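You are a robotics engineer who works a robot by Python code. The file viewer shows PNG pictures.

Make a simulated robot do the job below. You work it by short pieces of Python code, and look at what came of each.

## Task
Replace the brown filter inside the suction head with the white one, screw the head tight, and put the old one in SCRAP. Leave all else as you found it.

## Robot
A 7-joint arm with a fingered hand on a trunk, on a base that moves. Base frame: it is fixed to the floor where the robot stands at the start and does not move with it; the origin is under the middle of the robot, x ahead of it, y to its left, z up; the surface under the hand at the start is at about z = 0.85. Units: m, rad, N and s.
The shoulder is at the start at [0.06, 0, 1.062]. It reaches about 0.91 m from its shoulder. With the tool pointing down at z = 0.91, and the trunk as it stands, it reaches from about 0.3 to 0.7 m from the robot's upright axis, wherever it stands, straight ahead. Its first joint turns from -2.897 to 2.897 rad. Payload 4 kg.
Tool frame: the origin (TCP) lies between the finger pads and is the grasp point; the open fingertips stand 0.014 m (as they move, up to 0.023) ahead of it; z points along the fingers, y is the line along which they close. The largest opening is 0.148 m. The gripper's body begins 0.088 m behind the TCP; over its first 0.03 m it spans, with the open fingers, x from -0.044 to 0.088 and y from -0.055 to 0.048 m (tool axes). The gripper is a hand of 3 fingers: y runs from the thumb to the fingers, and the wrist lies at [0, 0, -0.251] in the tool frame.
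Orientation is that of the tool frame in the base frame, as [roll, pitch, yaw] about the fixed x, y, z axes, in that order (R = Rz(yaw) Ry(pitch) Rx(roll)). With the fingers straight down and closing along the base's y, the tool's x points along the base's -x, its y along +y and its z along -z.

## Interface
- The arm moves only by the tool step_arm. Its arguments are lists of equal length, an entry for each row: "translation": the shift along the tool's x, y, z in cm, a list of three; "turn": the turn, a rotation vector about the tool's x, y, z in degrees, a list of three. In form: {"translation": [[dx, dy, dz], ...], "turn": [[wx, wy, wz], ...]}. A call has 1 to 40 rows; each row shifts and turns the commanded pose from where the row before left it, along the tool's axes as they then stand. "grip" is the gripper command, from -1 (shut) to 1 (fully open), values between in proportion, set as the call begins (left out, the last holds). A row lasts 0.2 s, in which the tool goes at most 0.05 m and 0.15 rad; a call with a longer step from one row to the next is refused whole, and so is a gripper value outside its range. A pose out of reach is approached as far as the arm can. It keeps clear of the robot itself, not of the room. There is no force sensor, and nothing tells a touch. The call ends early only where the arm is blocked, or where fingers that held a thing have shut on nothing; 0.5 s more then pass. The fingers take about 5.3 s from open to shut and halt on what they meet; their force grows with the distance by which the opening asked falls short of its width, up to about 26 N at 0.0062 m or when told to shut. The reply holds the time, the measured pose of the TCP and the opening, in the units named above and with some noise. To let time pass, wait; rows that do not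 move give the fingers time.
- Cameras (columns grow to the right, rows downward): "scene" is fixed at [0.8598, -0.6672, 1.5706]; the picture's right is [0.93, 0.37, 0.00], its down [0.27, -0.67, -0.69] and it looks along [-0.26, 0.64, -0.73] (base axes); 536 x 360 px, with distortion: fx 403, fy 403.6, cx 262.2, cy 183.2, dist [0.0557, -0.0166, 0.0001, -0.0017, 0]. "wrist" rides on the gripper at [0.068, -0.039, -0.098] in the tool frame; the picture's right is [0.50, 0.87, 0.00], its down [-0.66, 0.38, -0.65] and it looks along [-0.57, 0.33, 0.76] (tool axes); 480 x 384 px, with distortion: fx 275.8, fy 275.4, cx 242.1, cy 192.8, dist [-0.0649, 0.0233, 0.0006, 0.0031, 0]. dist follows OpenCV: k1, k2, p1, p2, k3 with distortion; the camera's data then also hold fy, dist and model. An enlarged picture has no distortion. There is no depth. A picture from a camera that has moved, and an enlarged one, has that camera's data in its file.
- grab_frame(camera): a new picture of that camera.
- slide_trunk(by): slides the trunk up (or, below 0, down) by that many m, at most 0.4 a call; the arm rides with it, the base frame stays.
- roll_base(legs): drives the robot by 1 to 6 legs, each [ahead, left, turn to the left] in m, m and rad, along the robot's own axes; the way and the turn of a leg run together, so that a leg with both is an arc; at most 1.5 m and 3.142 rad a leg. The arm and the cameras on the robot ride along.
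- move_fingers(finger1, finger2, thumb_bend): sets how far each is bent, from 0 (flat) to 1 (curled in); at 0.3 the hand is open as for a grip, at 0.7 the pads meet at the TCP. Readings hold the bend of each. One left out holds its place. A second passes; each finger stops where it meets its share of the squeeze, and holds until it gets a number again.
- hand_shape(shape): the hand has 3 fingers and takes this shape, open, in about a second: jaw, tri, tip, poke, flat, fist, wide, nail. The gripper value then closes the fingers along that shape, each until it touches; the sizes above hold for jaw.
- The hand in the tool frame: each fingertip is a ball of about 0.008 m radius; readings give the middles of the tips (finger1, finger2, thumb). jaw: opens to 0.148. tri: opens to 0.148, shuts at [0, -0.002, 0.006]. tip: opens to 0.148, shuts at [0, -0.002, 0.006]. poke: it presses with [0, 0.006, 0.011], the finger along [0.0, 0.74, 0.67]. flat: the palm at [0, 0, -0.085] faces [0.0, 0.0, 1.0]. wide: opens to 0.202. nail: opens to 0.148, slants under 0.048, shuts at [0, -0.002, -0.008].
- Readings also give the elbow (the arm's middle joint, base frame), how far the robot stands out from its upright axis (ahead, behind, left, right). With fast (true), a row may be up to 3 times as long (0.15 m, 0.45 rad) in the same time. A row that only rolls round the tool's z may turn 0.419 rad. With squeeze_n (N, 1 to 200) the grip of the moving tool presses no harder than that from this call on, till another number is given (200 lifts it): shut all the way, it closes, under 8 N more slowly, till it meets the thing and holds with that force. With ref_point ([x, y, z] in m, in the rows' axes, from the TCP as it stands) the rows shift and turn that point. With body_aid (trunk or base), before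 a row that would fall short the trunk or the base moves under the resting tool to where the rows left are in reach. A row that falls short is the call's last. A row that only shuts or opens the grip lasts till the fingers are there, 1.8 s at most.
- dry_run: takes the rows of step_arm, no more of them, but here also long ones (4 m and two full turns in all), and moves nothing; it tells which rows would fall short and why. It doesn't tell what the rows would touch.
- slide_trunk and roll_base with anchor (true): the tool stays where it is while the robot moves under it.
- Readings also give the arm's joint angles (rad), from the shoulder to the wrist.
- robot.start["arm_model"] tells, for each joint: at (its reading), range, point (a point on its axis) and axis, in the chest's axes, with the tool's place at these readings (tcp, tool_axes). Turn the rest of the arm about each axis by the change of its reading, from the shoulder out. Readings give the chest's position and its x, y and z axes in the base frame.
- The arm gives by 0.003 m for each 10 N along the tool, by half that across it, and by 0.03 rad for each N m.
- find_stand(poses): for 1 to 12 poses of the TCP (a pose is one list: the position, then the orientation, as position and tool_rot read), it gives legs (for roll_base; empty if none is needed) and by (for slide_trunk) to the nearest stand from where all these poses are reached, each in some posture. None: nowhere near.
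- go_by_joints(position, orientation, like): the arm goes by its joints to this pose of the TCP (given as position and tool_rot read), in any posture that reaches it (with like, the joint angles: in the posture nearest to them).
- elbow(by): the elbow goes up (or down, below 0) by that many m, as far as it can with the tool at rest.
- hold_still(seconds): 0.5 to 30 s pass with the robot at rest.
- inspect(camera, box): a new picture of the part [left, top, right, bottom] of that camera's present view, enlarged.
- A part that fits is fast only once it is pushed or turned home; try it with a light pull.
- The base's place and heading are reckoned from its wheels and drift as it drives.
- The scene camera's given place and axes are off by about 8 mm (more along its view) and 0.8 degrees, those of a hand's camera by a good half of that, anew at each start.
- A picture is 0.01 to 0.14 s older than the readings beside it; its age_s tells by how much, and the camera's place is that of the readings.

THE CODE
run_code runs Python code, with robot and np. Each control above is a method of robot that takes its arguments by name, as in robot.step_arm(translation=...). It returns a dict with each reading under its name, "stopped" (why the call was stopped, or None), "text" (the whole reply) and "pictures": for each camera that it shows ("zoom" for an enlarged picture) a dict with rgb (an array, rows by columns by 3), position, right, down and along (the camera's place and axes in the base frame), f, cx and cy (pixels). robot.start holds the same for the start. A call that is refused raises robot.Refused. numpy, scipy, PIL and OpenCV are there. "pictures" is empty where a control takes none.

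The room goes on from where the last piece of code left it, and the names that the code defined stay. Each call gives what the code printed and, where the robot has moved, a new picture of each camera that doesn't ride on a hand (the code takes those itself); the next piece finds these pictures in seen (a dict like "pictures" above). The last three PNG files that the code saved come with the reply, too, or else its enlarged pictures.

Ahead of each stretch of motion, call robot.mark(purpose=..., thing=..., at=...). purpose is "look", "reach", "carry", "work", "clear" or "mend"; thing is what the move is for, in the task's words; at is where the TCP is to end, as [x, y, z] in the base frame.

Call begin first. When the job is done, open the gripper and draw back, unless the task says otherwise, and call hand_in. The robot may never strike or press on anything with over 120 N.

Request:
begin()

```text
The code runs in /workdir/runs/start0.
clock: 0.0
position: [0.4115, -0.0477, 1.0889]
tool_rot: [3.141, 0.0, 3.141]
finger_gap: 0.1478
shape: jaw
bend: [0.3, 0.3, 0.3]
fingertips: [[0.071, 0.0406, 0.006], [-0.0715, 0.0405, 0.0056], [-0.0005, -0.0825, 0.0063]]
joint angles: [0.122, -0.003, -0.014, 1.868, 0.0, 1.279, -1.707]
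elbow: [0.0959, -0.0063, 1.3993]
trunk travel left (down, up): [-0.497, 0.093]
robot x, y, heading: [-0.0001, 0.003, 0.001]
stands out: [0.495, 0.285, 0.309, 0.261]
chest position: [0.0002, -0.0006, 1.0628]
chest axes: [[1.0, 0.0, 0.0], [0.0, 1.0, -0.0001], [0.0, 0.0001, 1.0]]
at 0 s; pictures: scene
```

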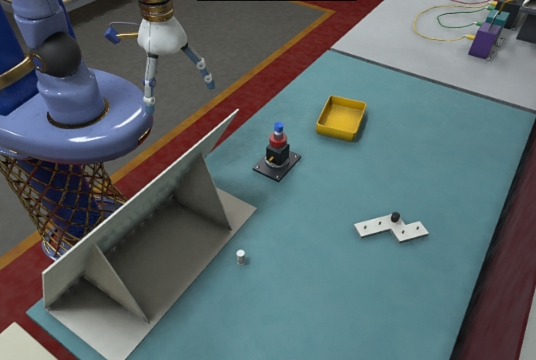

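```python
from PIL import Image
import json
print({k:(v if k not in('pictures',) else list(v)) for k,v in robot.start.items()})
def save(p,n): Image.fromarray(np.asarray(p['rgb']).astype(np.uint8)).save(n)
r=robot.inspect(camera='scene',box=[235,110,325,190]); print(r['text']); z1=r['pictures']['zoom']; save(z1,'a.png')
print({k:v for k,v in z1.items() if k!='rgb'}, z1['rgb'].shape)
r=robot.inspect(camera='scene',box=[210,230,275,280]); z2=r['pictures']['zoom']; save(z2,'b.png')
r=robot.grab_frame(camera='wrist'); w0=r['pictures']['wrist']; save(w0,'c.png')
print({k:v for k,v in w0.items() if k!='rgb'})
```

```text
{'stopped': None, 'text': 'clock: 0.0\nposition: [0.4115, -0.0477, 1.0889]\ntool_rot: [3.141, 0.0, 3.141]\nfinger_gap: 0.1478\nshape: jaw\nbend: [0.3, 0.3, 0.3]\nfingertips: [[0.071, 0.0406, 0.006], [-0.0715, 0.0405, 0.0056], [-0.0005, -0.0825, 0.0063]]\njoint angles: [0.122, -0.003, -0.014, 1.868, 0.0, 1.279, -1.707]\nelbow: [0.0959, -0.0063, 1.3993]\ntrunk travel left (down, up): [-0.497, 0.093]\nrobot x, y, heading: [-0.0001, 0.003, 0.001]\nstands out: [0.495, 0.285, 0.309, 0.261]\nchest position: [0.0002, -0.0006, 1.0628]\nchest axes: [[1.0, 0.0, 0.0], [0.0, 1.0, -0.0001], [0.0, 0.0001, 1.0]]', 'clock': 0.0, 'position': [0.4115, -0.0477, 1.0889], 'tool_rot': [3.141, 0.0, 3.141], 'finger_gap': 0.1478, 'shape': 'jaw', 'bend': [0.3, 0.3, 0.3], 'fingertips': [[0.071, 0.0406, 0.006], [-0.0715, 0.0405, 0.0056], [-0.0005, -0.0825, 0.0063]], 'joint angles': [0.122, -0.003, -0.014, 1.868, 0.0, 1.279, -1.707], 'elbow': [0.0959, -0.0063, 1.3993], 'trunk travel left (down, up)': [-0.497, 0.093], 'robot x, y, heading': [-0.0001, 0.003, 0.001], 'stands out': [0.495, 0.285, 0.309, 0.261], 'chest position': [0.0002, -0.0006, 1.0628], 'chest axes': [[1.0, 0.0, 0.0], [0.0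, 1.0, -0.0001], [0.0, 0.0001, 1.0]], 'pictures': ['scene', 'wrist'], 'arm_model': {'at': [0.12252, -0.00436, -0.01309, 1.86733, -0.00017, 1.27863, -1.70658], 'range': [[-2.86234, 2.86234], [-1.46608, 2.05949], [-2.56563, 2.56563], [0.03491, 2.56563], [-2.86234, 2.86234], [-2.00713, 2.00713], [-3.00197, 3.00197]], 'point': [[0.06, -0.0001, -0.1617], [0.06, -0.0001, 0.0002], [0.0595, 0.0, 0.1012], [0.0947, -0.0048, 0.337], [0.2033, -0.0197, 0.3421], [0.412, -0.0482, 0.2788], [0.412, -0.0482, 0.2088]], 'axis': [[0.0, 0.0001, -1.0], [0.1223, 0.9925, 0.0001], [-0.0043, 0.0005, 1.0], [0.1353, 0.9908, 0.0001], [0.9488, -0.1296, -0.288], [0.1353, 0.9908, 0.0], [0.0, 0.0, -1.0]], 'slides': [False, False, False, False, False, False, False], 'tcp': [0.412, -0.0482, 0.0281], 'tool_axes': [[-1.0, -0.0001, 0.0], [-0.0001, 1.0, 0.0], [0.0, 0.0, -1.0]]}}
4.48 times; it has an f, cx and cy of its own
{'position': array([ 0.8598, -0.6672,  1.5706]), 'right': array([0.9276, 0.3735, 0.    ]), 'down': array([ 0.2712, -0.6734, -0.6877]), 'along': array([-0.2569,  0.638 , -0.726 ]), 'f': 1806.7, 'cx': 188.1, 'cy': 326.8, 'age_s': 0.02} (357, 536, 3)
{'position': array([ 0.3441, -0.0872,  1.1875]), 'right': array([-4.991e-01,  8.666e-01,  1.000e-04]), 'down': array([0.6555, 0.3773, 0.6542]), 'along': array([ 0.5669,  0.3266, -0.7563]), 'f': 275.8, 'cx': 242.1, 'cy': 192.8, 'fy': 275.4, 'dist': array([-0.0649,  0.0233,  0.0006,  0.0031,  0.    ]), 'model': 'radial', 'age_s': 0.018}
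at 0 s; pictures: a.png, b.png, c.png
```

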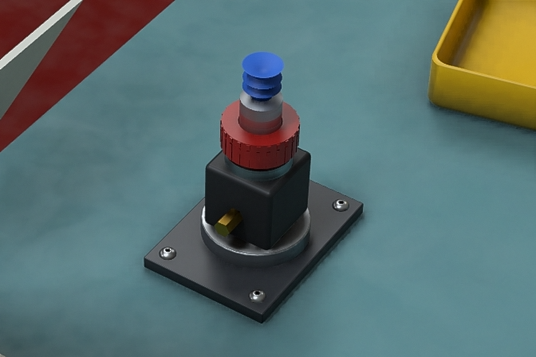

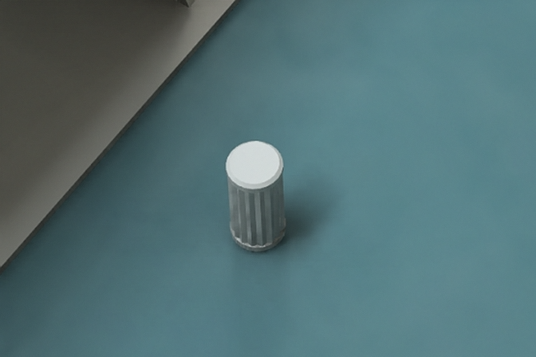

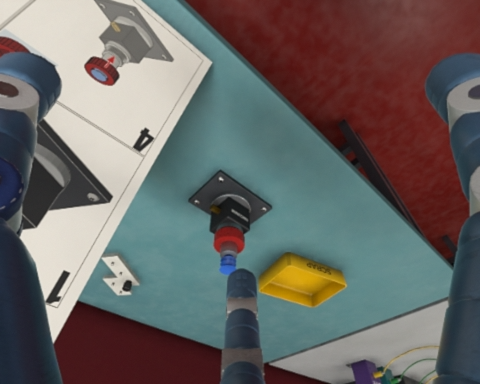

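```python
r=robot.inspect(camera='wrist',box=[0,0,220,176]); save(r['pictures']['zoom'],'a.png')
r=robot.inspect(camera='wrist',box=[0,100,240,340]); save(r['pictures']['zoom'],'b.png')
r=robot.inspect(camera='wrist',box=[160,165,300,280]); z3=r['pictures']['zoom']; save(r['pictures']['zoom'],'c.png')
```

```text
at 0 s; pictures: a.png, b.png, c.png
```

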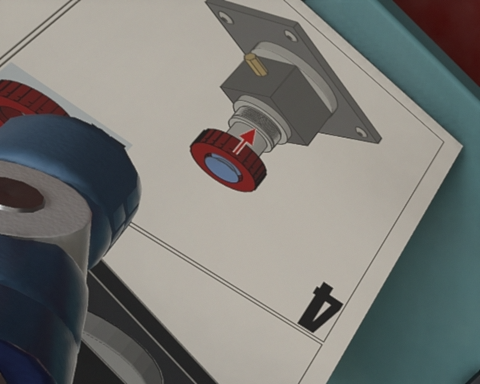

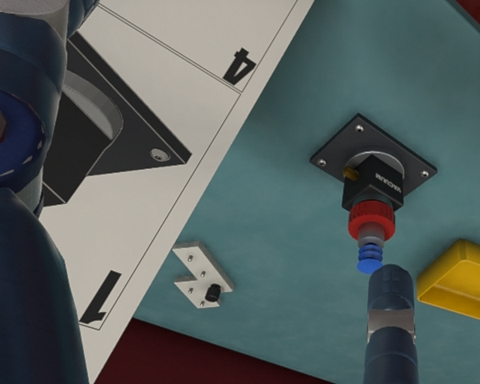

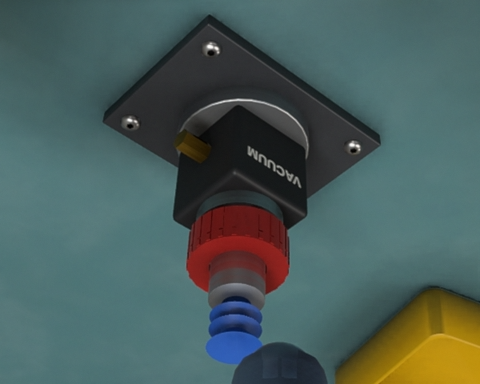

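```python
r=robot.inspect(camera='scene',box=[295,85,385,145]); z4=r['pictures']['zoom']; save(r['pictures']['zoom'],'a.png')
r=robot.inspect(camera='scene',box=[345,195,435,255]); save(r['pictures']['zoom'],'b.png')
r=robot.inspect(camera='scene',box=[0,90,300,360]); save(r['pictures']['zoom'],'c.png')
```

```text
at 0 s; pictures: a.png, b.png, c.png
```

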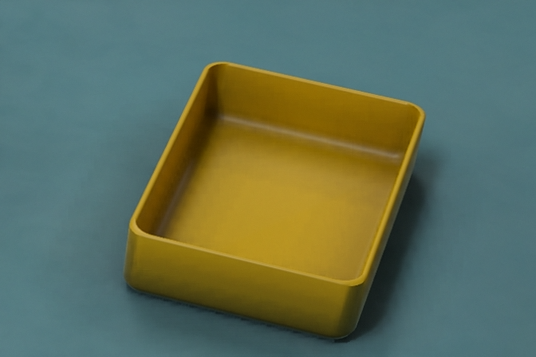

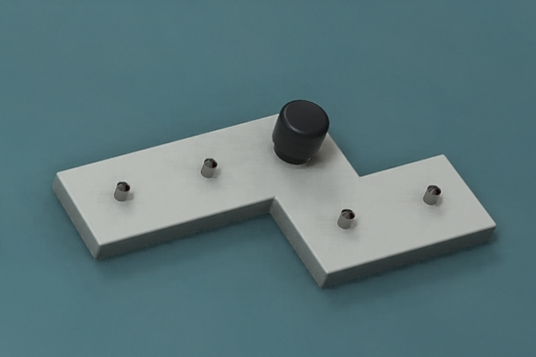

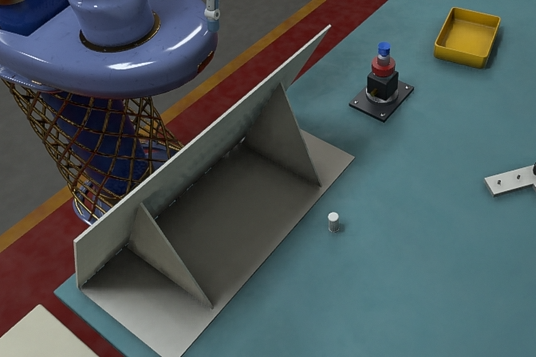

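```python
import cv2
from scipy.spatial.transform import Rotation as Rot
np.set_printoptions(precision=4,suppress=True)
def ray(p,u,v):
    if 'dist' in p and p.get('dist') is not None:
        K=np.array([[p['f'],0,p['cx']],[0,p.get('fy',p['f']),p['cy']],[0,0,1]])
        x,y=cv2.undistortPoints(np.array([[[u,v]]],float),K,np.array(p['dist'],float))[0,0]
    else:
        x,y=(u-p['cx'])/p['f'],(v-p['cy'])/p['f']
    d=np.array(p['right'])*x+np.array(p['down'])*y+np.array(p['along'])
    return np.array(p['position'],float),d/np.linalg.norm(d)
def onz(p,u,v,z):
    o,d=ray(p,u,v); return o+d*(z-o[2])/d[2]
def tri(*obs):
    A=np.zeros((3,3));b=np.zeros(3);R=[]
    for p,u,v in obs:
        o,d=ray(p,u,v);M=np.eye(3)-np.outer(d,d);A+=M;b+=M@o;R.append((o,M))
    x=np.linalg.solve(A,b); return x,[round(float(np.linalg.norm(M@(x-o))),4) for o,M in R]
def proj(p,X):
    X=np.atleast_2d(X)-np.array(p['position'])
    c=np.stack([X@np.array(p['right']),X@np.array(p['down']),X@np.array(p['along'])],1)
    K=np.array([[p['f'],0,p['cx']],[0,p.get('fy',p['f']),p['cy']],[0,0,1]])
    d=np.array(p['dist'],float) if p.get('dist') is not None else np.zeros(5)
    return cv2.projectPoints(c,np.zeros(3),np.zeros(3),K,d)[0][:,0]
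s0=robot.start['pictures']['scene']
print('cup top',tri((z1,263,65),(z3,232,347)))
print('screw -x-y',tri((z1,167.5,253),(z3,211,48)))
print('screw +x-y',tri((z1,257.5,296),(z3,130,123)))
print('plate corner -x-y',tri((z1,145,258),(z3,211,17)))
print('plate corner +x-y',tri((z1,263,315),(z3,104,122)))
print('brass tip',tri((z1,222,228),(z3,183,141)))
for n,uv in dict(a=(145,258),b=(263,315),c=(363,203)).items(): print(n,onz(z1,*uv,0.856))
print('filter base',onz(z2,258,232,0.85))
print('board base',[onz(s0,*uv,0.85) for uv in [(257,208),(45,308),(120,360)]])
print('board top corner', [onz(s0,*uv,z) for uv in [(238,110),(43,272)] for z in(1.0,1.05,1.1)])
print('bin',[onz(z4,*uv,0.885) for uv in [(210,62),(424,106),(362,286),(129,228)]])
print('table', [onz(s0,*uv,0.85) for uv in [(331,50),(27,313),(535,113),(460,358)]])
print('white plate',[onz(s0,*uv,0.855) for uv in [(354,224),(429,233),(400,241),(395,212)]])
```

```text
cup top (array([0.6172, 0.0455, 0.9822]), [0.0047, 0.0047])
screw -x-y (array([0.5778, 0.0089, 0.862 ]), [0.0038, 0.0038])
screw +x-y (array([ 0.637 , -0.0048,  0.8633]), [0.0041, 0.0041])
plate corner -x-y (array([0.5658, 0.003 , 0.858 ]), [0.0029, 0.0029])
plate corner +x-y (array([ 0.6444, -0.0155,  0.8615]), [0.0042, 0.0042])
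brass tip (array([0.6094, 0.0123, 0.8909]), [0.0048, 0.0048])
a [0.5643 0.0014 0.856 ]
b [ 0.6417 -0.0156  0.856 ]
c [0.6643 0.091  0.856 ]
filter base [ 0.6487 -0.2597  0.85  ]
board base [array([ 0.6232, -0.1121,  0.85  ]), array([ 0.3476, -0.4846,  0.85  ]), array([ 0.5345, -0.5132,  0.85  ])]
board top corner [array([0.5169, 0.0324, 1.    ]), array([ 0.5469, -0.0289,  1.05  ]), array([ 0.577 , -0.0902,  1.1   ]), array([ 0.4075, -0.4758,  1.    ]), array([ 0.4472, -0.4926,  1.05  ]), array([ 0.4868, -0.5094,  1.1   ])]
bin [array([0.6703, 0.3389, 0.885 ]), array([0.7758, 0.3418, 0.885 ]), array([0.7787, 0.197 , 0.885 ]), array([0.671, 0.198, 0.885])]
table [array([0.5887, 0.6605, 0.85  ]), array([ 0.3242, -0.504 ,  0.85  ]), array([1.2304, 0.5177, 0.85  ]), array([ 1.0763, -0.2908,  0.85  ])]
white plate [array([ 0.843 , -0.0779,  0.855 ]), array([ 0.9988, -0.0409,  0.855 ]), array([ 0.9442, -0.086 ,  0.855 ]), array([ 0.9214, -0.0089,  0.855 ])]
at 0 s; pictures: none, as the robot has not moved
```

```python
R0=np.diag([-1.,1,-1])
def Ryaw(deg): return Rot.from_euler('z',deg,degrees=True).as_matrix()@R0
cam_p=np.array([0.068,-0.039,-0.098])
Rs=Rot.from_euler('xyz',robot.start['tool_rot']).as_matrix()
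cam_ax={k:Rs.T@np.array(w0[k]) for k in('right','down','along')}
cam_p=Rs.T@(np.array(w0['position'])-np.array(robot.start['position']))
print(cam_p,cam_ax)
def wcam(p,R):
    d=dict(f=w0['f'],fy=w0['fy'],cx=w0['cx'],cy=w0['cy'],dist=w0['dist'],position=np.array(p)+R@cam_p)
    for k in cam_ax:d[k]=R@cam_ax[k]
    return d
print('BL',onz(w0,213,62,0.853))
B=np.array([[0.44,-0.07,0.85],[0.57,-0.09,1.1],[0.48,-0.51,1.1],[0.35,-0.485,0.85]])
print(proj(w0,B))
for p,y in [((0.42,-0.03,1.14),-90),((0.42,-0.03,1.14),-105),((0.42,-0.03,1.18),-105),((0.40,-0.05,1.16),-100)]:
    print(p,y,proj(wcam(p,Ryaw(y)),B).round().tolist())
class S: pass
S.p=np.array([0.412,-0.0482,1.0895]); S.yaw=0.0
def rows_to(wps,p=None,yaw=None,v=0.035,w=7.5,ease=True):
    # waypoints (xyz,yaw) with the tool pointing down; smooth timing along the polyline
    p=S.p.copy() if p is None else np.array(p,float); yaw=S.yaw if yaw is None else yaw
    P=[np.r_[p,yaw]]+[np.r_[a,b] for a,b in wps]; P=np.array(P,float)
    L=np.array([max(np.linalg.norm(d[:3])/v,abs(d[3])/w,1e-6) for d in np.diff(P,axis=0)]); C=np.r_[0,np.cumsum(L)]
    n=int(np.ceil(C[-1]))+(2 if ease else 0); n=max(n,1)
    wt=np.ones(n)
    if ease and n>=4: wt[0]=wt[-1]=0.3; wt[1]=wt[-2]=0.7
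    s=np.r_[0,np.cumsum(wt)]/wt.sum()*C[-1]
    Q=np.stack([np.interp(s,C,P[:,i]) for i in range(4)],1)
    T=[];W=[]
    for a,b in zip(Q[:-1],Q[1:]):
        T.append((Ryaw(a[3]).T@(b[:3]-a[:3])*100).tolist()); W.append([0,0,float(-(b[3]-a[3]))])
    return T,W,Q
def yaw_of(r):
    R=Rot.from_euler('xyz',r['tool_rot']).as_matrix()@R0
    y=np.degrees(np.arctan2(R[1,0],R[0,0])); return y+360*np.round((S.yaw-y)/360)
def show(r):
    R=Rot.from_euler('xyz',r['tool_rot']).as_matrix()
    print('t',r['clock'],'stop',r['stopped'],'| pos',r['position'],'cmd',S.p,'| yaw %.1f cmd %.1f'%(yaw_of(r),S.yaw),'zax',R[:,2].round(3),'| gap',r['finger_gap'],'bend',r['bend'],'\n   q',r['joint angles'],'tips',r['fingertips'])
def go(wps,v=0.035,w=7.5,ease=True,**kw):
    T,W,Q=rows_to(wps,v=v,w=w,ease=ease)
    for i in range(0,len(T),40):
        r=robot.step_arm(translation=T[i:i+40],turn=W[i:i+40],**kw)
        q=Q[min(i+40,len(T))]; S.p=q[:3].copy(); S.yaw=float(q[3])
        if r['stopped']: print(r['text']); break
    S.r=r; show(r); return r
T,W,Q=rows_to([((0.42,-0.03,1.16),-100),((0.56,0.05,1.14),-200),((0.615,0.045,1.03),-250),((0.615,0.045,0.94),-250)])
print(len(T)); print(robot.dry_run(translation=T[:40],turn=W[:40])['text'])
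```

```text
[ 0.0674 -0.0395 -0.0986] {'right': array([0.4996, 0.8663, 0.0004]), 'down': array([-0.6553,  0.3781, -0.654 ]), 'along': array([-0.5667,  0.3265,  0.7565])}
BL [ 0.4391 -0.0713  0.853 ]
[[ 2.1389e+02  6.2594e+01]
 [ 8.3622e+01  3.1662e+02]
 [-3.2903e+10 -9.6607e+09]
 [-3.8667e+03 -4.1492e+03]]
(0.42, -0.03, 1.14) -90 [[241.0, 76.0], [357.0, 266.0], [131.0, 375.0], [108.0, 229.0]]
(0.42, -0.03, 1.14) -105 [[249.0, 75.0], [403.0, 244.0], [205.0, 382.0], [161.0, 247.0]]
(0.42, -0.03, 1.18) -105 [[249.0, 66.0], [384.0, 210.0], [207.0, 357.0], [165.0, 234.0]]
(0.4, -0.05, 1.16) -100 [[265.0, 62.0], [412.0, 225.0], [196.0, 365.0], [156.0, 232.0]]
38
every row is in reach
fingertips at the last pose, as now bent (base frame): [[0.6, -0.035, 0.935], [0.552, 0.098, 0.935], [0.692, 0.073, 0.935]]
at 0 s; pictures: scene
```

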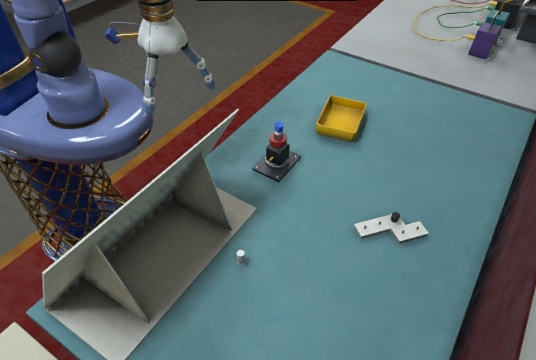

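```python
robot.mark(purpose='look',thing='instruction board for the suction head',at=[0.42,-0.05,1.17])
r=go([((0.42,-0.05,1.17),-105)],w=8)
w1=robot.grab_frame(camera='wrist')['pictures']['wrist']; save(w1,'a.png')
```

```text
t 3.7 stop None | pos [0.4199, -0.0495, 1.1699] cmd [ 0.42 -0.05  1.17] | yaw -104.9 cmd -105.0 zax [ 0.001 -0.002 -1.   ] | gap 0.1478 bend [0.3, 0.3, 0.3] 
   q [0.122, 0.007, -0.014, 1.607, -0.002, 1.525, 0.124] tips [[0.071, 0.0406, 0.006], [-0.0715, 0.0405, 0.0056], [-0.0005, -0.0825, 0.0063]]
at 4 s; pictures: scene, a.png
```

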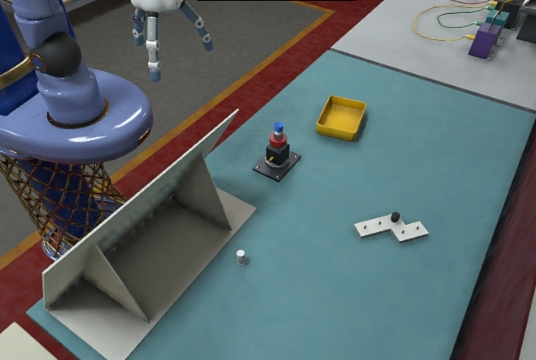

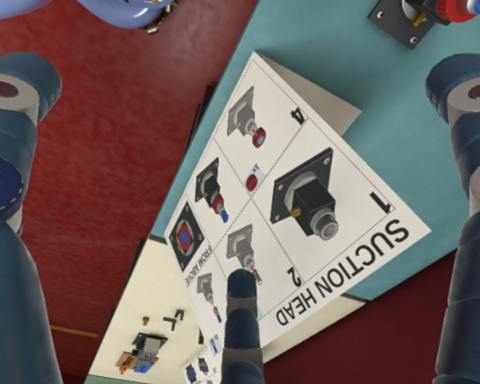

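```python
print('TL',tri((s0,238,110),(w1,431,231)),'BL',tri((w0,213,62),(w1,254,51)))
TL=tri((s0,238,110),(w1,431,231))[0]
BL=onz(w1,254,51,0.853); BR=onz(w1,163,234,0.853); print(BL,BR)
o,d=ray(w1,431,231); TL=o+d*((TL-o)@d)
ex=(BR-BL); Wd=np.linalg.norm(ex); ex/=Wd; ey=TL-BL; ey-=ex*(ey@ex); H=np.linalg.norm(ey); ey/=H; print(Wd,H)
tiles=[]
for x0 in range(150,440,70):
    for y0 in range(40,384,56):
        b=[x0,min(y0,384-64),min(x0+80,480),min(y0+64,384)]
        tiles.append(robot.inspect(camera='wrist',box=b)['pictures']['zoom'])
sc=3400
uu,vv=np.meshgrid(np.arange(int(Wd*sc)+60)-30,np.arange(int(H*sc)+60)-30)
X=BL+ey*H+uu[...,None]/sc*ex-vv[...,None]/sc*ey
out=np.zeros(X.shape,np.uint8)
for t in tiles:
    Y=X-t['position']; zc=Y@t['along']; u=(Y@t['right'])/zc*t['f']+t['cx']; v=(Y@t['down'])/zc*t['f']+t['cy']
    im=np.asarray(t['rgb']).astype(np.uint8); m=(u>2)&(v>2)&(u<im.shape[1]-3)&(v<im.shape[0]-3)
    out[m]=cv2.remap(im,u.astype(np.float32),v.astype(np.float32),cv2.INTER_CUBIC)[m]
Image.fromarray(out).save('a.png')
```

```text
TL (array([ 0.5904, -0.1023,  1.1165]), [0.0075, 0.0075]) BL (array([ 0.4449, -0.0695,  0.829 ]), [0.0012, 0.0012])
[ 0.4415 -0.0636  0.853 ] [ 0.3503 -0.4891  0.853 ]
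0.43518119367618113 0.30950913516653616
at 4 s; pictures: a.png
```

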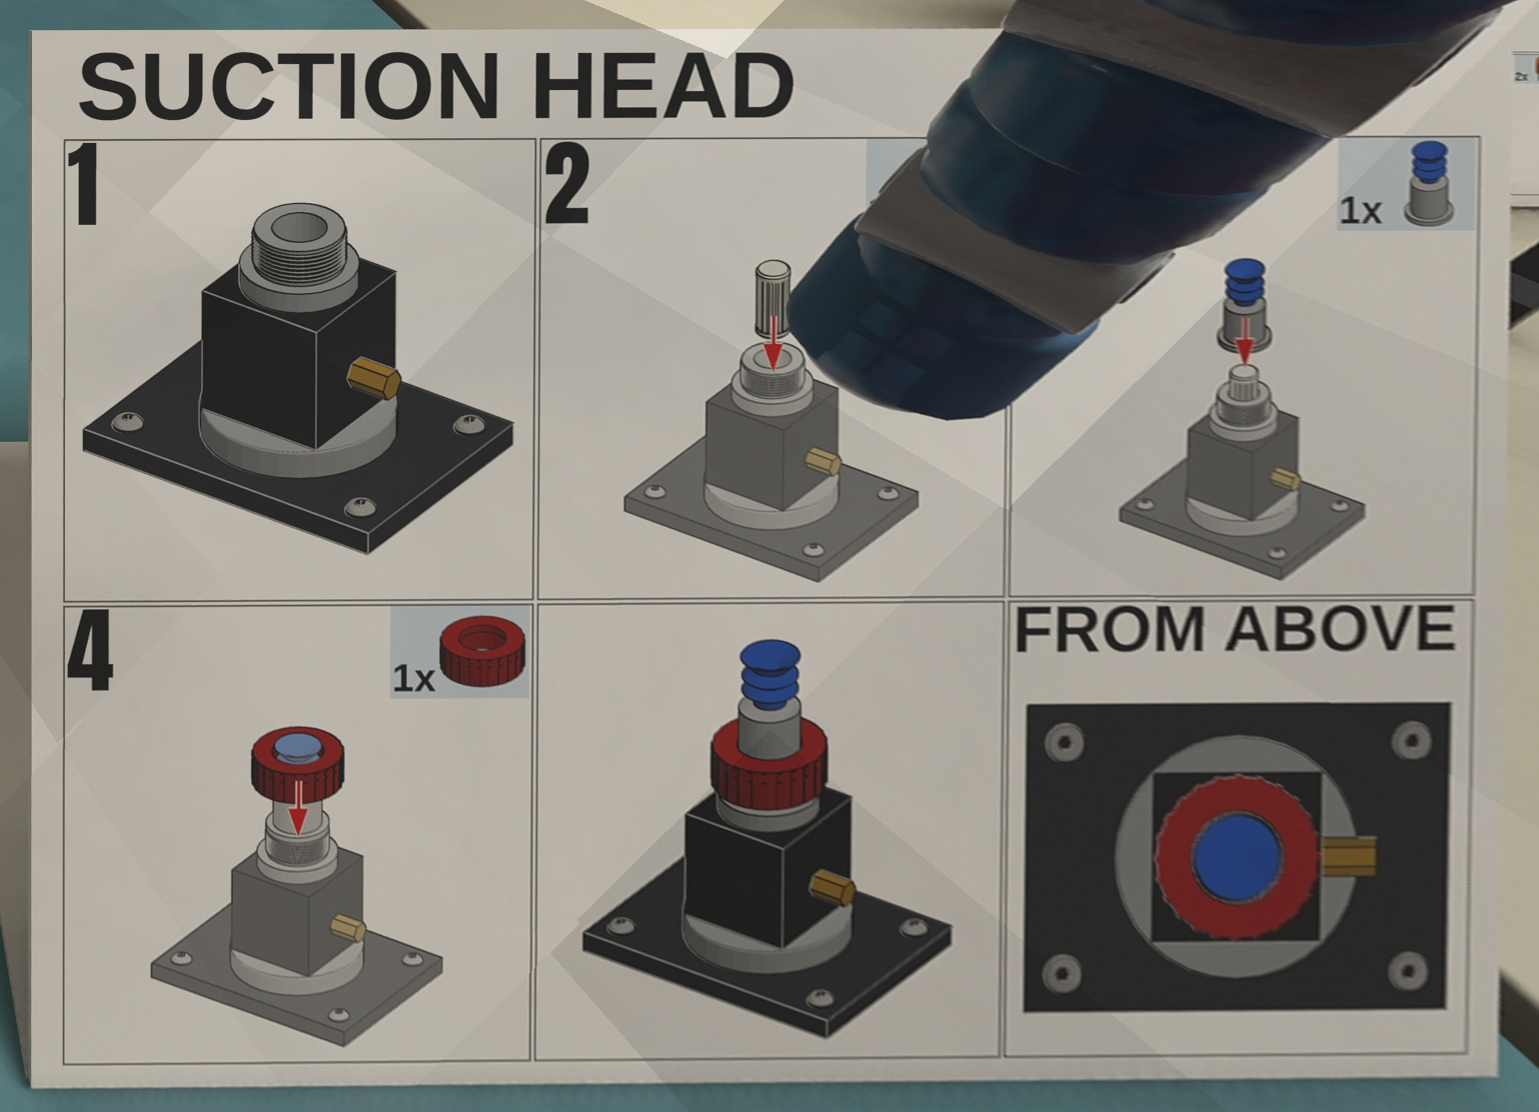

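```python
zA=robot.inspect(camera='wrist',box=[360,0,480,96])['pictures']['zoom']; save(zA,'a.png')
zB=robot.inspect(camera='wrist',box=[40,0,280,192])['pictures']['zoom']; save(zB,'b.png')
zC=robot.inspect(camera='scene',box=[0,40,300,290])['pictures']['zoom']; save(zC,'c.png')
for z in (0.0,0.1,0.2,0.3,0.85,0.9): print(z,[onz(w1,*uv,z).round(3).tolist() for uv in [(125,28),(165,10),(85,5),(152,32)]])
print('leg',[onz(w1,*uv,0.0).round(3).tolist() for uv in [(207,86),(186,150)]],[onz(w0,*uv,0.0).round(3).tolist() for uv in [(343,120),(420,230)]])
print('table edge',[onz(w1,*uv,0.85).round(3).tolist() for uv in [(258,0),(152,234),(148,240),(87,378)]])
print('chest plate',[onz(s0,*uv,0.88).round(3).tolist() for uv in [(153,120),(120,155),(60,162),(120,78)]])
```

```text
0.0 [[-0.009, -0.295, 0.0], [0.145, -0.192, 0.0], [-0.165, -0.25, 0.0], [0.1, -0.284, 0.0]]
0.1 [[0.023, -0.27, 0.1], [0.165, -0.174, 0.1], [-0.12, -0.229, 0.1], [0.124, -0.259, 0.1]]
0.2 [[0.055, -0.245, 0.2], [0.185, -0.157, 0.2], [-0.076, -0.207, 0.2], [0.147, -0.235, 0.2]]
0.3 [[0.087, -0.219, 0.3], [0.205, -0.14, 0.3], [-0.031, -0.185, 0.3], [0.171, -0.21, 0.3]]
0.85 [[0.265, -0.08, 0.85], [0.316, -0.045, 0.85], [0.214, -0.065, 0.85], [0.301, -0.076, 0.85]]
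0.9 [[0.281, -0.067, 0.9], [0.326, -0.037, 0.9], [0.236, -0.054, 0.9], [0.313, -0.063, 0.9]]
leg [[0.363, -0.448, 0.0], [0.317, -0.817, 0.0]] [[0.609, 0.609, 0.0], [0.931, 1.602, 0.0]]
table edge [[0.429, -0.005, 0.85], [0.325, -0.5, 0.85], [0.317, -0.525, 0.85], [0.035, -1.793, 0.85]]
chest plate [[0.247, 0.049, 0.88], [0.249, -0.103, 0.88], [0.13, -0.179, 0.88], [0.041, 0.19, 0.88]]
at 4 s; pictures: a.png, b.png, c.png
```

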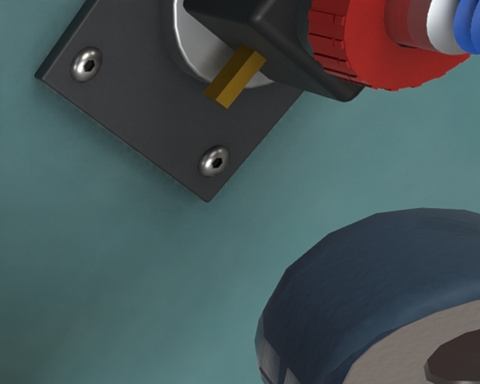

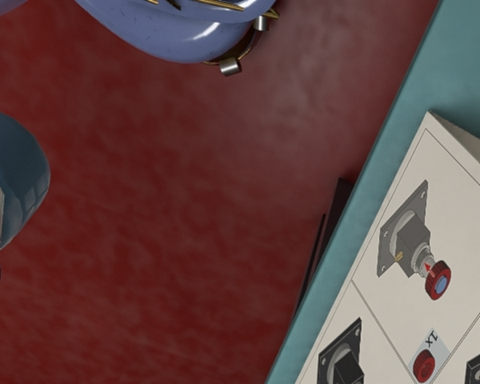

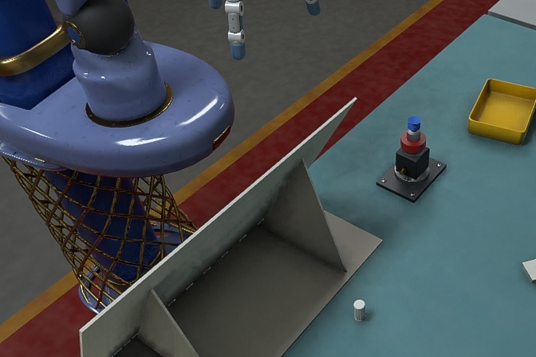

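```python
robot.mark(purpose='reach',thing='red nut of the suction head',at=[0.615,0.045,1.04])
r=robot.roll_base(legs=[[0.10,-0.02,0]]); print(r['text'])
S.p=np.array(r['position']); S.yaw=yaw_of(r)
T,W,Q=rows_to([((0.57,0.04,1.17),-170),((0.612,0.05,1.12),-215),((0.615,0.045,1.04),-265)],w=8)
print(robot.dry_run(translation=T,turn=W)['text'])
w2=robot.grab_frame(camera='wrist')['pictures']['wrist']; save(w2,'a.png')
```

```text
clock: 5.3
position: [0.5205, -0.0703, 1.1702]
tool_rot: [-3.141, 0.002, 1.312]
finger_gap: 0.1478
shape: jaw
bend: [0.3, 0.3, 0.3]
fingertips: [[0.071, 0.0406, 0.006], [-0.0715, 0.0405, 0.0056], [-0.0005, -0.0825, 0.0063]]
joint angles: [0.122, 0.005, -0.014, 1.609, -0.002, 1.525, 0.12]
elbow: [0.1967, -0.0242, 1.3957]
trunk travel left (down, up): [-0.497, 0.093]
robot x, y, heading: [0.0978, -0.0172, -0.003]
stands out: [0.49, 0.327, 0.309, 0.282]
chest position: [0.0998, -0.0192, 1.0621]
chest axes: [[1.0, 0.0007, -0.0005], [-0.0007, 1.0, 0.0], [0.0005, 0.0, 1.0]]
every row is in reach
fingertips at the last pose, as now bent (base frame): [[0.579, -0.028, 1.034], [0.567, 0.113, 1.034], [0.695, 0.053, 1.034]]
at 5 s; pictures: scene, a.png
```

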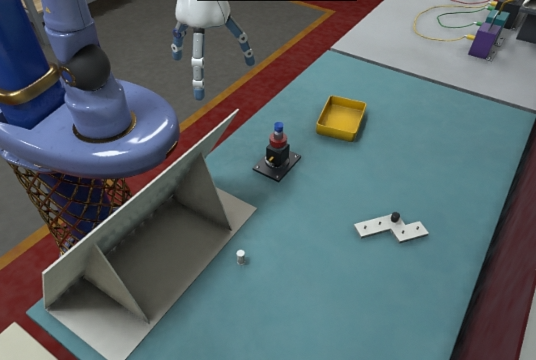

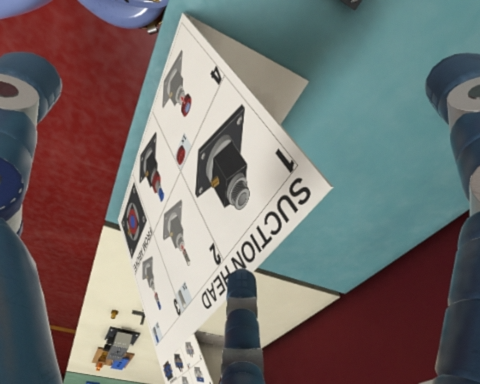

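```python
save(robot.inspect(camera='wrist',box=[125,185,245,345])['pictures']['zoom'],'c.png')
S.p=np.array([0.5201,-0.0700,1.170]); S.yaw=-105.0
r=go([((0.585,0.025,1.17),-160),((0.612,0.045,1.11),-195)],w=8)
w3=robot.grab_frame(camera='wrist')['pictures']['wrist']; save(w3,'a.png')
def zoom_at(cam,X,half,ref=None):
    ref=ref or robot.grab_frame(camera=cam)['pictures'][cam]
    u,v=proj(ref,X)[0]; Hh,Ww=ref['rgb'].shape[:2]; hv=half*Hh/Ww
    u=min(max(u,half),Ww-half); v=min(max(v,hv),Hh-hv)
    return robot.inspect(camera=cam,box=[int(round(u-half)),int(round(v-hv)),int(round(u+half)),int(round(v+hv))])['pictures']['zoom']
z5=zoom_at('wrist',[0.615,0.045,0.91],75,w3); save(z5,'b.png')
```

```text
t 8.4 stop None | pos [0.6106, 0.0465, 1.1087] cmd [0.612 0.045 1.11 ] | yaw -194.7 cmd -195.0 zax [-0.    -0.001 -1.   ] | gap 0.1478 bend [0.3, 0.3, 0.3] 
   q [-0.152, 0.29, -0.01, 1.438, 0.002, 1.414, 1.97] tips [[0.071, 0.0406, 0.006], [-0.0715, 0.0405, 0.0056], [-0.0005, -0.0825, 0.0063]]
at 8 s; pictures: scene, c.png, a.png, b.png
```

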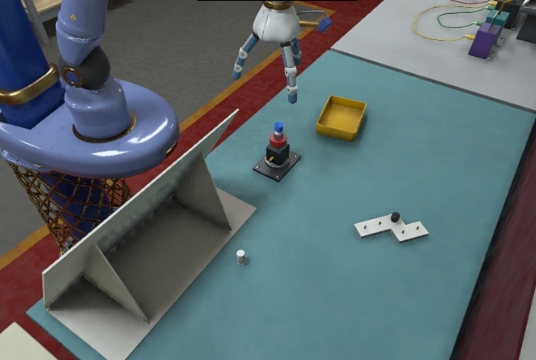

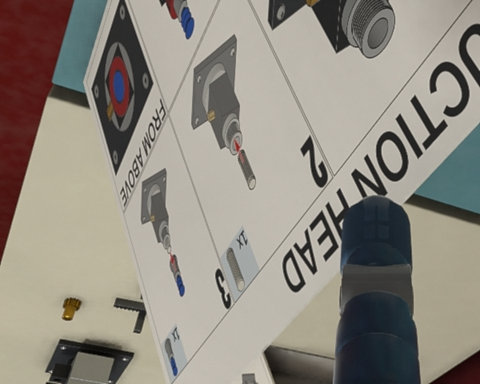

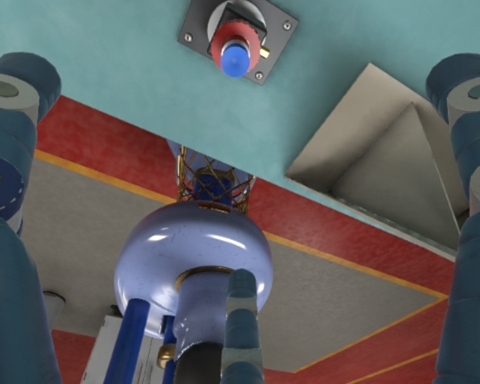

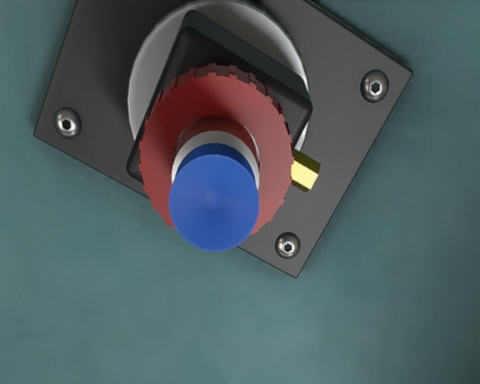

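```python
print('cup',tri((z3,232,347),(z5,214,202.5)))
print('screw -x-y',tri((z3,211,48),(z5,287.5,245),(zA,89,65)))
print('screw +x-y',tri((z3,130,123),(z5,375,88),(zA,217,162)))
print('screw -x+y',tri((z3,353,148),(z5,66,124)))
r=go([((0.615,0.046,1.01),-245)],w=8,grip=0.2)
w4=robot.grab_frame(camera='wrist')['pictures']['wrist']; save(w4,'a.png')
z6=zoom_at('wrist',[0.615,0.045,0.90],110,w4); save(z6,'b.png')
save(robot.inspect(camera='scene',box=[180,50,380,185])['pictures']['zoom'],'c.png')
```

```text
cup (array([0.6265, 0.0543, 0.979 ]), [0.0014, 0.0014])
screw -x-y (array([0.5862, 0.0182, 0.8548]), [0.0035, 0.0017, 0.0047])
screw +x-y (array([0.6466, 0.0045, 0.8564]), [0.0038, 0.0017, 0.005])
screw -x+y (array([0.6058, 0.1073, 0.8568]), [0.0015, 0.0015])
t 10.6 stop None | pos [0.6142, 0.0479, 1.0088] cmd [0.615 0.046 1.01 ] | yaw -244.8 cmd -245.0 zax [ 0.002 -0.003 -1.   ] | gap 0.0886 bend [0.46, 0.46, 0.46] 
   q [-0.26, 0.356, -0.145, 1.656, 0.051, 1.133, 2.805] tips [[0.0451, 0.0262, 0.0062], [-0.0459, 0.0255, 0.0061], [0.0004, -0.0516, 0.0059]]
at 11 s; pictures: scene, a.png, b.png, c.png
```

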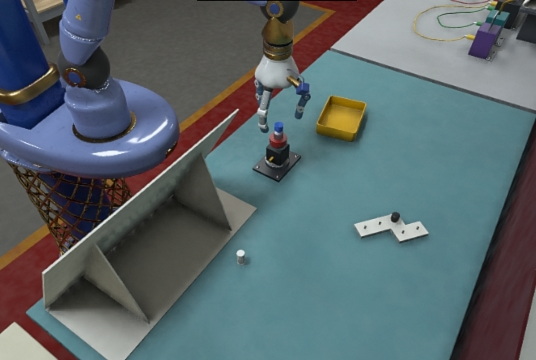

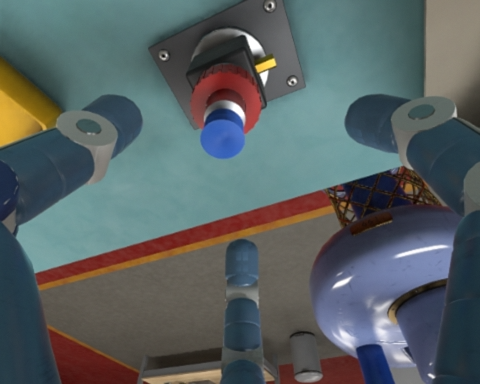

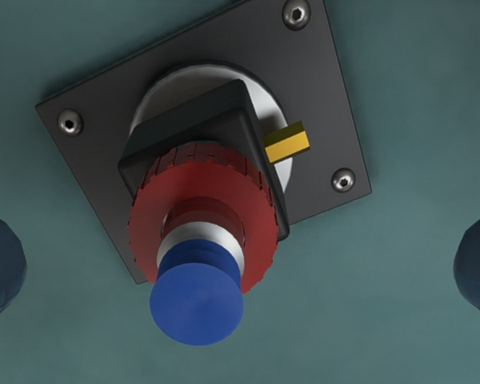

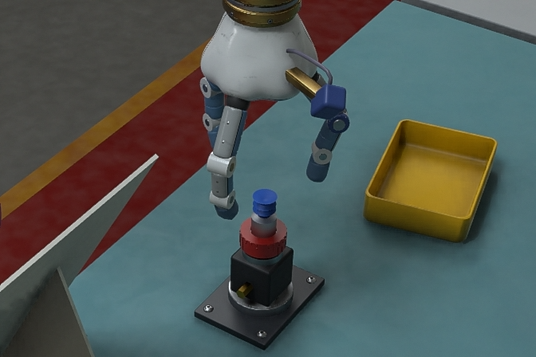

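```python
from scipy.optimize import least_squares
def corr(p,c,shift=None):
    # c: 3 shift (camera axes), 3 rotation (camera axes)
    M=np.stack([p['right'],p['down'],p['along']],1); q=dict(p)
    q['position']=np.array(p['position'])+M@c[:3]; M2=M@Rot.from_rotvec(c[3:6]).as_matrix()
    if shift is not None:
        Rz=Rot.from_rotvec(shift[3:6]).as_matrix(); q['position']=q['position']+shift[:3]; M2=Rz@M2
    q['right'],q['down'],q['along']=M2.T; return q
sc4=robot.inspect(camera='scene',box=[240,95,330,155])['pictures']['zoom']; save(sc4,'a.png')
r4=S.r
OBS=[('w',0,z3,dict(cup=(232,347),s00=(211,48),s10=(130,123),s01=(353,148),c00=(211,17),c10=(104,122),c01=(381,144))),
('w',0,zA,dict(s00=(89,65),s10=(217,162),c10=(208,202),c00=(41,77))),
('w',1,z5,dict(cup=(214,202.5),s00=(287.5,245),s10=(375,88),s01=(66,124),c00=(297,278),c10=(413,72),c01=(33,134))),
('w',1,z6,dict(cup=(196.5,304),s00=(344,181),s10=(297,13.5),s11=(69,123),c00=(371,193),c11=(36,107),c01=(137,284))),
('s',1,z1,dict(cup=(263,65),s00=(167.5,251.5),s10=(257.5,294.5),s11=(341,203),c00=(145,258),c10=(263,315),c11=(363,203)))]
def bundle(OBS,known={}):
    names=sorted({k for o in OBS for k in o[3] if k not in known})
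    X0=[]
    for n in names:
        X0.append(tri(*[(o[2],*o[3][n]) for o in OBS if n in o[3]])[0])
    def unpack(x): return x[:6],x[6:12],x[12:14],x[14:14+6*len(OBS)].reshape(-1,6),dict(zip(names,x[14+6*len(OBS):].reshape(-1,3)))
    def f(x):
        cw,cs,b,J,P=unpack(x); P.update(known); res=[cw[:3]/0.004,cw[3:]/0.007,cs[:3]/0.008,cs[3:]/0.012,b/0.002,(J[:,:3]/0.0004).ravel(),(J[:,3:]/0.0012).ravel()]
        for (t,st,p,d),j in zip(OBS,J):
            q=corr(p,cw,j+np.r_[b*(st==0),0,0,0,0]) if t=='w' else corr(p,cs)
            for n,uv in d.items(): res.append((proj(q,P[n])[0]-uv)/(1.2 if n not in known else 3))
        res.append((P['cup'][:2]-(P['s00']+P['s01']+P['s10']+P['s11'])[:2]/4)/0.0005)
        for g in('s','c'):
            zz=np.array([P[g+k][2] for k in('00','01','10','11')]); res.append((zz-zz.mean())/0.0002)
        return np.concatenate(res)
    s=least_squares(f,np.r_[np.zeros(14+6*len(OBS)),np.ravel(X0)],x_scale=0.001)
    sd=np.sqrt(np.diag(np.linalg.inv(s.jac.T@s.jac)))
    print('cost',2*s.cost,len(s.fun)-len(s.x)); return unpack(s.x),unpack(sd)
(cw,cs,b,J,P),sd=bundle(OBS)
print(cw,sd[0],cs,sd[1],b,sep='\n')
for n in P: print(n,P[n],sd[4][n])
```

```text
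cost 37.00001521165907 47
[ 0.0003  0.0043  0.0061 -0.0017  0.0023 -0.0032]
[0.0009 0.0026 0.0029 0.0026 0.0037 0.0041]
[ 0.0023 -0.0057 -0.004   0.0053  0.0063  0.0002]
[0.0055 0.0058 0.0059 0.0056 0.0053 0.0053]
[0.     0.0012]
c00 [0.5698 0.0097 0.8661] [0.0007 0.0007 0.0044]
c01 [0.5937 0.1164 0.8663] [0.0008 0.0008 0.0044]
c10 [ 0.6476 -0.0074  0.8663] [0.0007 0.0008 0.0044]
c11 [0.6706 0.0997 0.8662] [0.0009 0.001  0.0044]
cup [0.6209 0.054  0.9864] [0.0007 0.0007 0.0041]
s00 [0.5818 0.0168 0.869 ] [0.0006 0.0007 0.0044]
s01 [0.6008 0.1048 0.8691] [0.0008 0.0008 0.0044]
s10 [0.6402 0.0039 0.8691] [0.0007 0.0007 0.0044]
s11 [0.6597 0.0922 0.8691] [0.0009 0.0009 0.0044]
at 11 s; pictures: a.png
```

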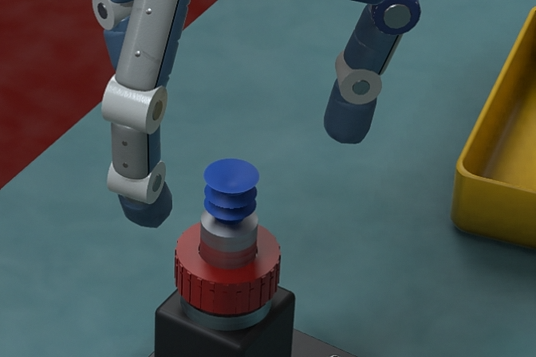

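```python
def tips(r):
    R=Rot.from_euler('xyz',r['tool_rot']).as_matrix(); return np.array(r['position'])+np.array(r['fingertips'])@R.T
def overlay(p,name,balls=(),circles=(),pts=(),k=2):
    im=cv2.resize(np.asarray(p['rgb']).astype(np.uint8),None,fx=k,fy=k,interpolation=cv2.INTER_CUBIC)
    def pl(X,col): cv2.polylines(im,[np.round(((proj(p,X)+0.5)*k-0.5)*16).astype(np.int32)],True,col,1,cv2.LINE_AA,4)
    a=np.linspace(0,2*np.pi,60)[:,None]
    for c,rad in balls:
        d=c-p['position']; d/=np.linalg.norm(d); e=np.cross(d,p['down']); e/=np.linalg.norm(e); g=np.cross(d,e)
        pl(c+rad*(np.cos(a)*e+np.sin(a)*g),(255,255,0))
    for c,rad in circles: pl(np.array(c)+rad*(np.cos(a)*[1,0,0]+np.sin(a)*[0,1,0]),(0,255,0))
    for c in pts:
        u,v=(proj(p,c)[0]+0.5)*k-0.5; cv2.drawMarker(im,(int(round(u)),int(round(v))),(255,0,255),cv2.MARKER_CROSS,12,1)
    Image.fromarray(im).save(name)
bl=[(t,0.008) for t in tips(r4)]
ax=P['cup'][:2]
cir=[(P['cup'],0.011),(np.r_[ax,P['cup'][2]-0.043],0.0215),(np.r_[ax,P['cup'][2]-0.061],0.0215)]
overlay(corr(sc4,cs),'a.png',bl,cir); overlay(corr(w4,cw),'b.png',bl,cir); overlay(w4,'c.png',bl,cir)
```

```text
at 11 s; pictures: a.png, b.png, c.png
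```

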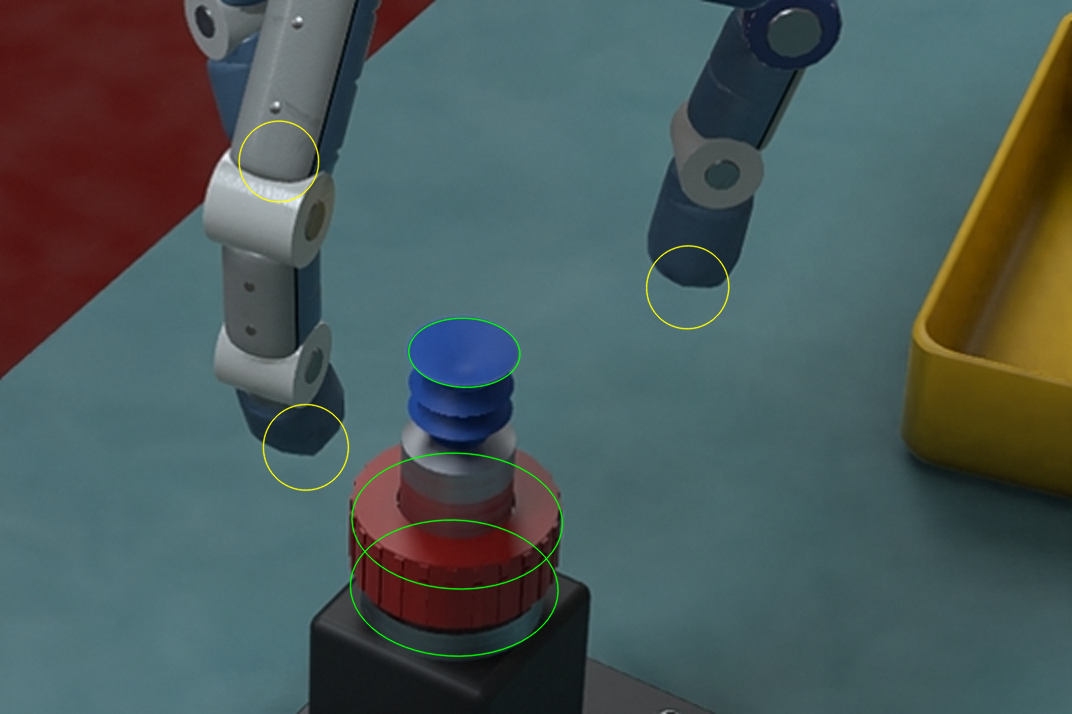

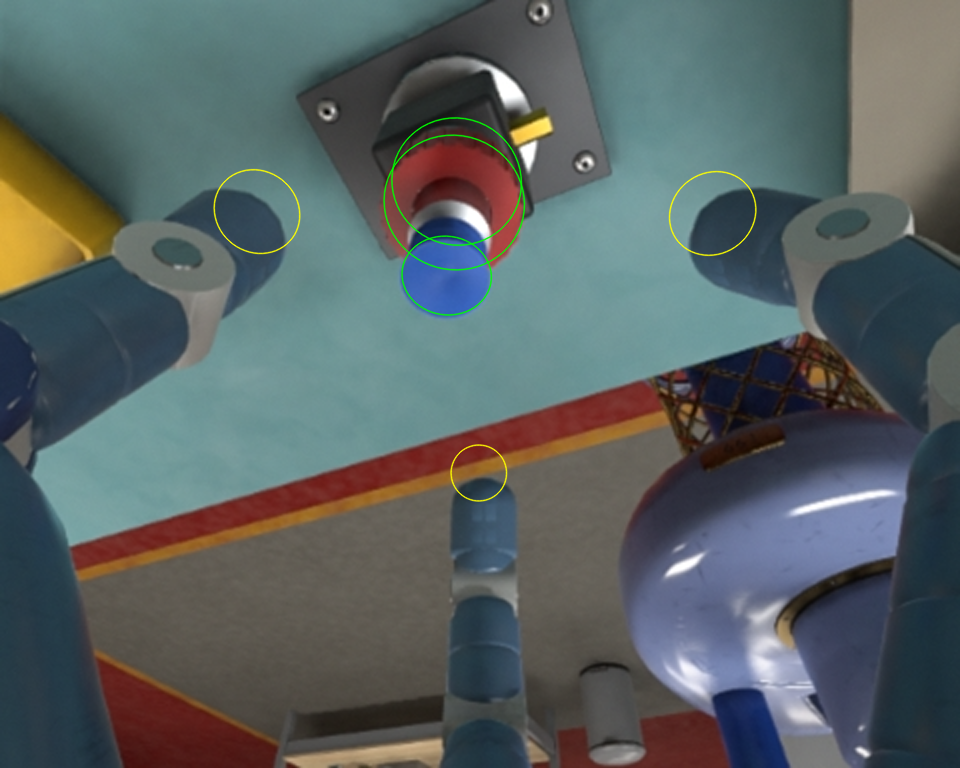

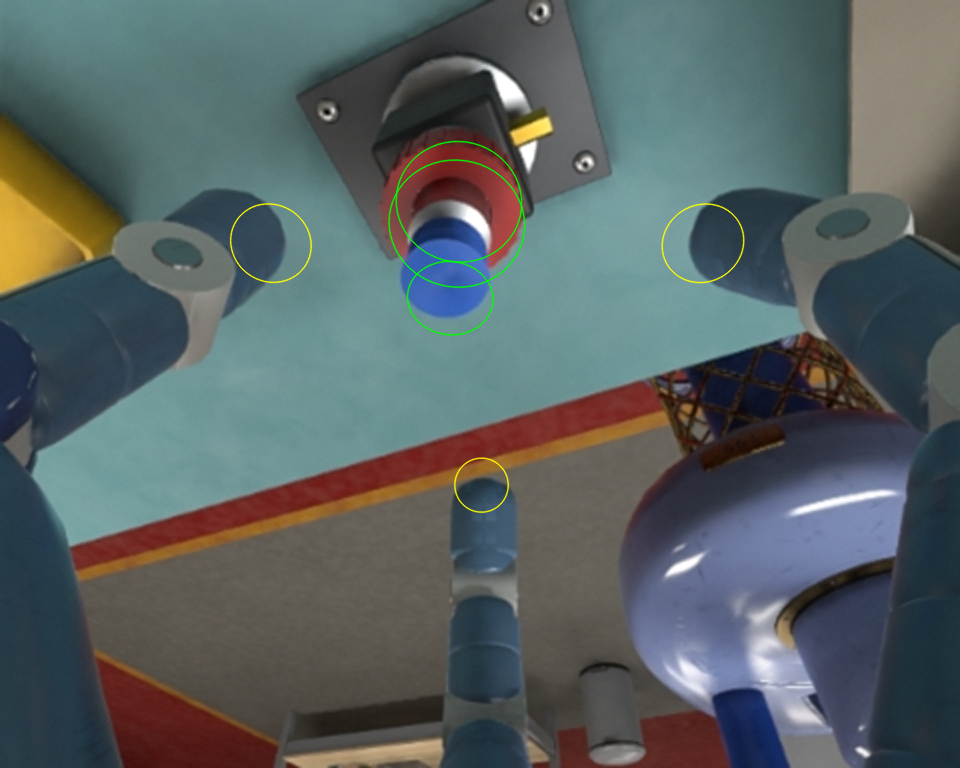

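```python
import inspect as _i
def bundle(OBS,known={}):
    names=sorted({k for o in OBS for k in o[3] if k not in known})
    X0=[tri(*[(o[2],*o[3][n]) for o in OBS if n in o[3]])[0] for n in names]
    def unpack(x): return x[:6],x[6:12],x[12:14],x[14:14+6*len(OBS)].reshape(-1,6),dict(zip(names,x[14+6*len(OBS):].reshape(-1,3)))
    def f(x):
        cw,cs,b,J,P=unpack(x); P.update(known); res=[cw[:3]/0.003,cw[3:]/0.006,cs[:3]/0.007,cs[3:]/0.01,b/0.002,(J[:,:3]/0.0004).ravel(),(J[:,3:]/0.0012).ravel()]
        for (t,st,p,d),j in zip(OBS,J):
            q=corr(p,cw,j+np.r_[b*(st==0),0,0,0,0]) if t=='w' else corr(p,cs)
            for n,uv in d.items(): res.append((proj(q,P[n])[0]-uv)/1.2)
        res.append((P['cup'][:2]-(P['s00']+P['s01']+P['s10']+P['s11'])[:2]/4)/0.0005)
        for g in('s','c'):
            zz=np.array([P[g+k][2] for k in('00','01','10','11')]); res.append((zz-zz.mean())/0.0002)
        res.append([(zz.mean()-0.856)/0.003])
        return np.concatenate(res)
    s=least_squares(f,np.r_[np.zeros(14+6*len(OBS)),np.ravel(X0)],x_scale=0.001)
    sd=np.sqrt(np.diag(np.linalg.inv(s.jac.T@s.jac)))
    print('cost',2*s.cost,len(s.fun)-len(s.x)); return unpack(s.x),unpack(sd)
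(cw,cs,b,J,P),sd=bundle(OBS); print(cw,cs,b)
for n in P: print(n,P[n])
ax=(P['s00']+P['s01']+P['s10']+P['s11'])[:2]/4; zc=P['cup'][2]; print(ax,zc)
cir=[(P['cup'],0.011),(np.r_[ax,zc-0.038],0.0215),(np.r_[ax,zc-0.054],0.0215),(np.r_[ax,zc-0.020],0.0118),(np.r_[ax,zc-0.062],0.020)]
overlay(corr(sc4,cs),'a.png',bl,cir); overlay(corr(z3,cw),'b.png',(),cir)
for i in range(6):
    g=robot.grab_frame(camera='wrist'); print(list(g) if i==0 else '',g.get('position'),g.get('tool_rot'),g['pictures']['wrist']['position'],g['pictures']['wrist']['along'])
```

```text
cost 45.22762987847531 48
[ 0.0002  0.0012  0.0084 -0.0023  0.0023 -0.0026] [ 0.002  -0.0032 -0.0059  0.0035  0.0066  0.0006] [-0.0009  0.0007]
c00 [0.5697 0.0095 0.8602]
c01 [0.5938 0.1169 0.8604]
c10 [ 0.648  -0.0077  0.8604]
c11 [0.6713 0.1001 0.8603]
cup [0.6212 0.0541 0.9814]
s00 [0.5817 0.0166 0.8632]
s01 [0.601  0.1052 0.8633]
s10 [0.6406 0.0037 0.8633]
s11 [0.6603 0.0926 0.8633]
[0.6209 0.0545] 0.9813743983447121
['stopped', 'text', 'taken', 'pictures'] None None [0.6778 0.0038 1.1083] [-0.5365  0.3705 -0.7583]
 None None [0.6778 0.0038 1.1083] [-0.5365  0.3705 -0.7583]
 None None [0.6778 0.0038 1.1083] [-0.5365  0.3705 -0.7583]
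 None None [0.6778 0.0038 1.1083] [-0.5365  0.3705 -0.7583]
 None None [0.6778 0.0038 1.1083] [-0.5365  0.3705 -0.7583]
 None None [0.6778 0.0038 1.1083] [-0.5365  0.3705 -0.7583]
at 11 s; pictures: a.png, b.png
```

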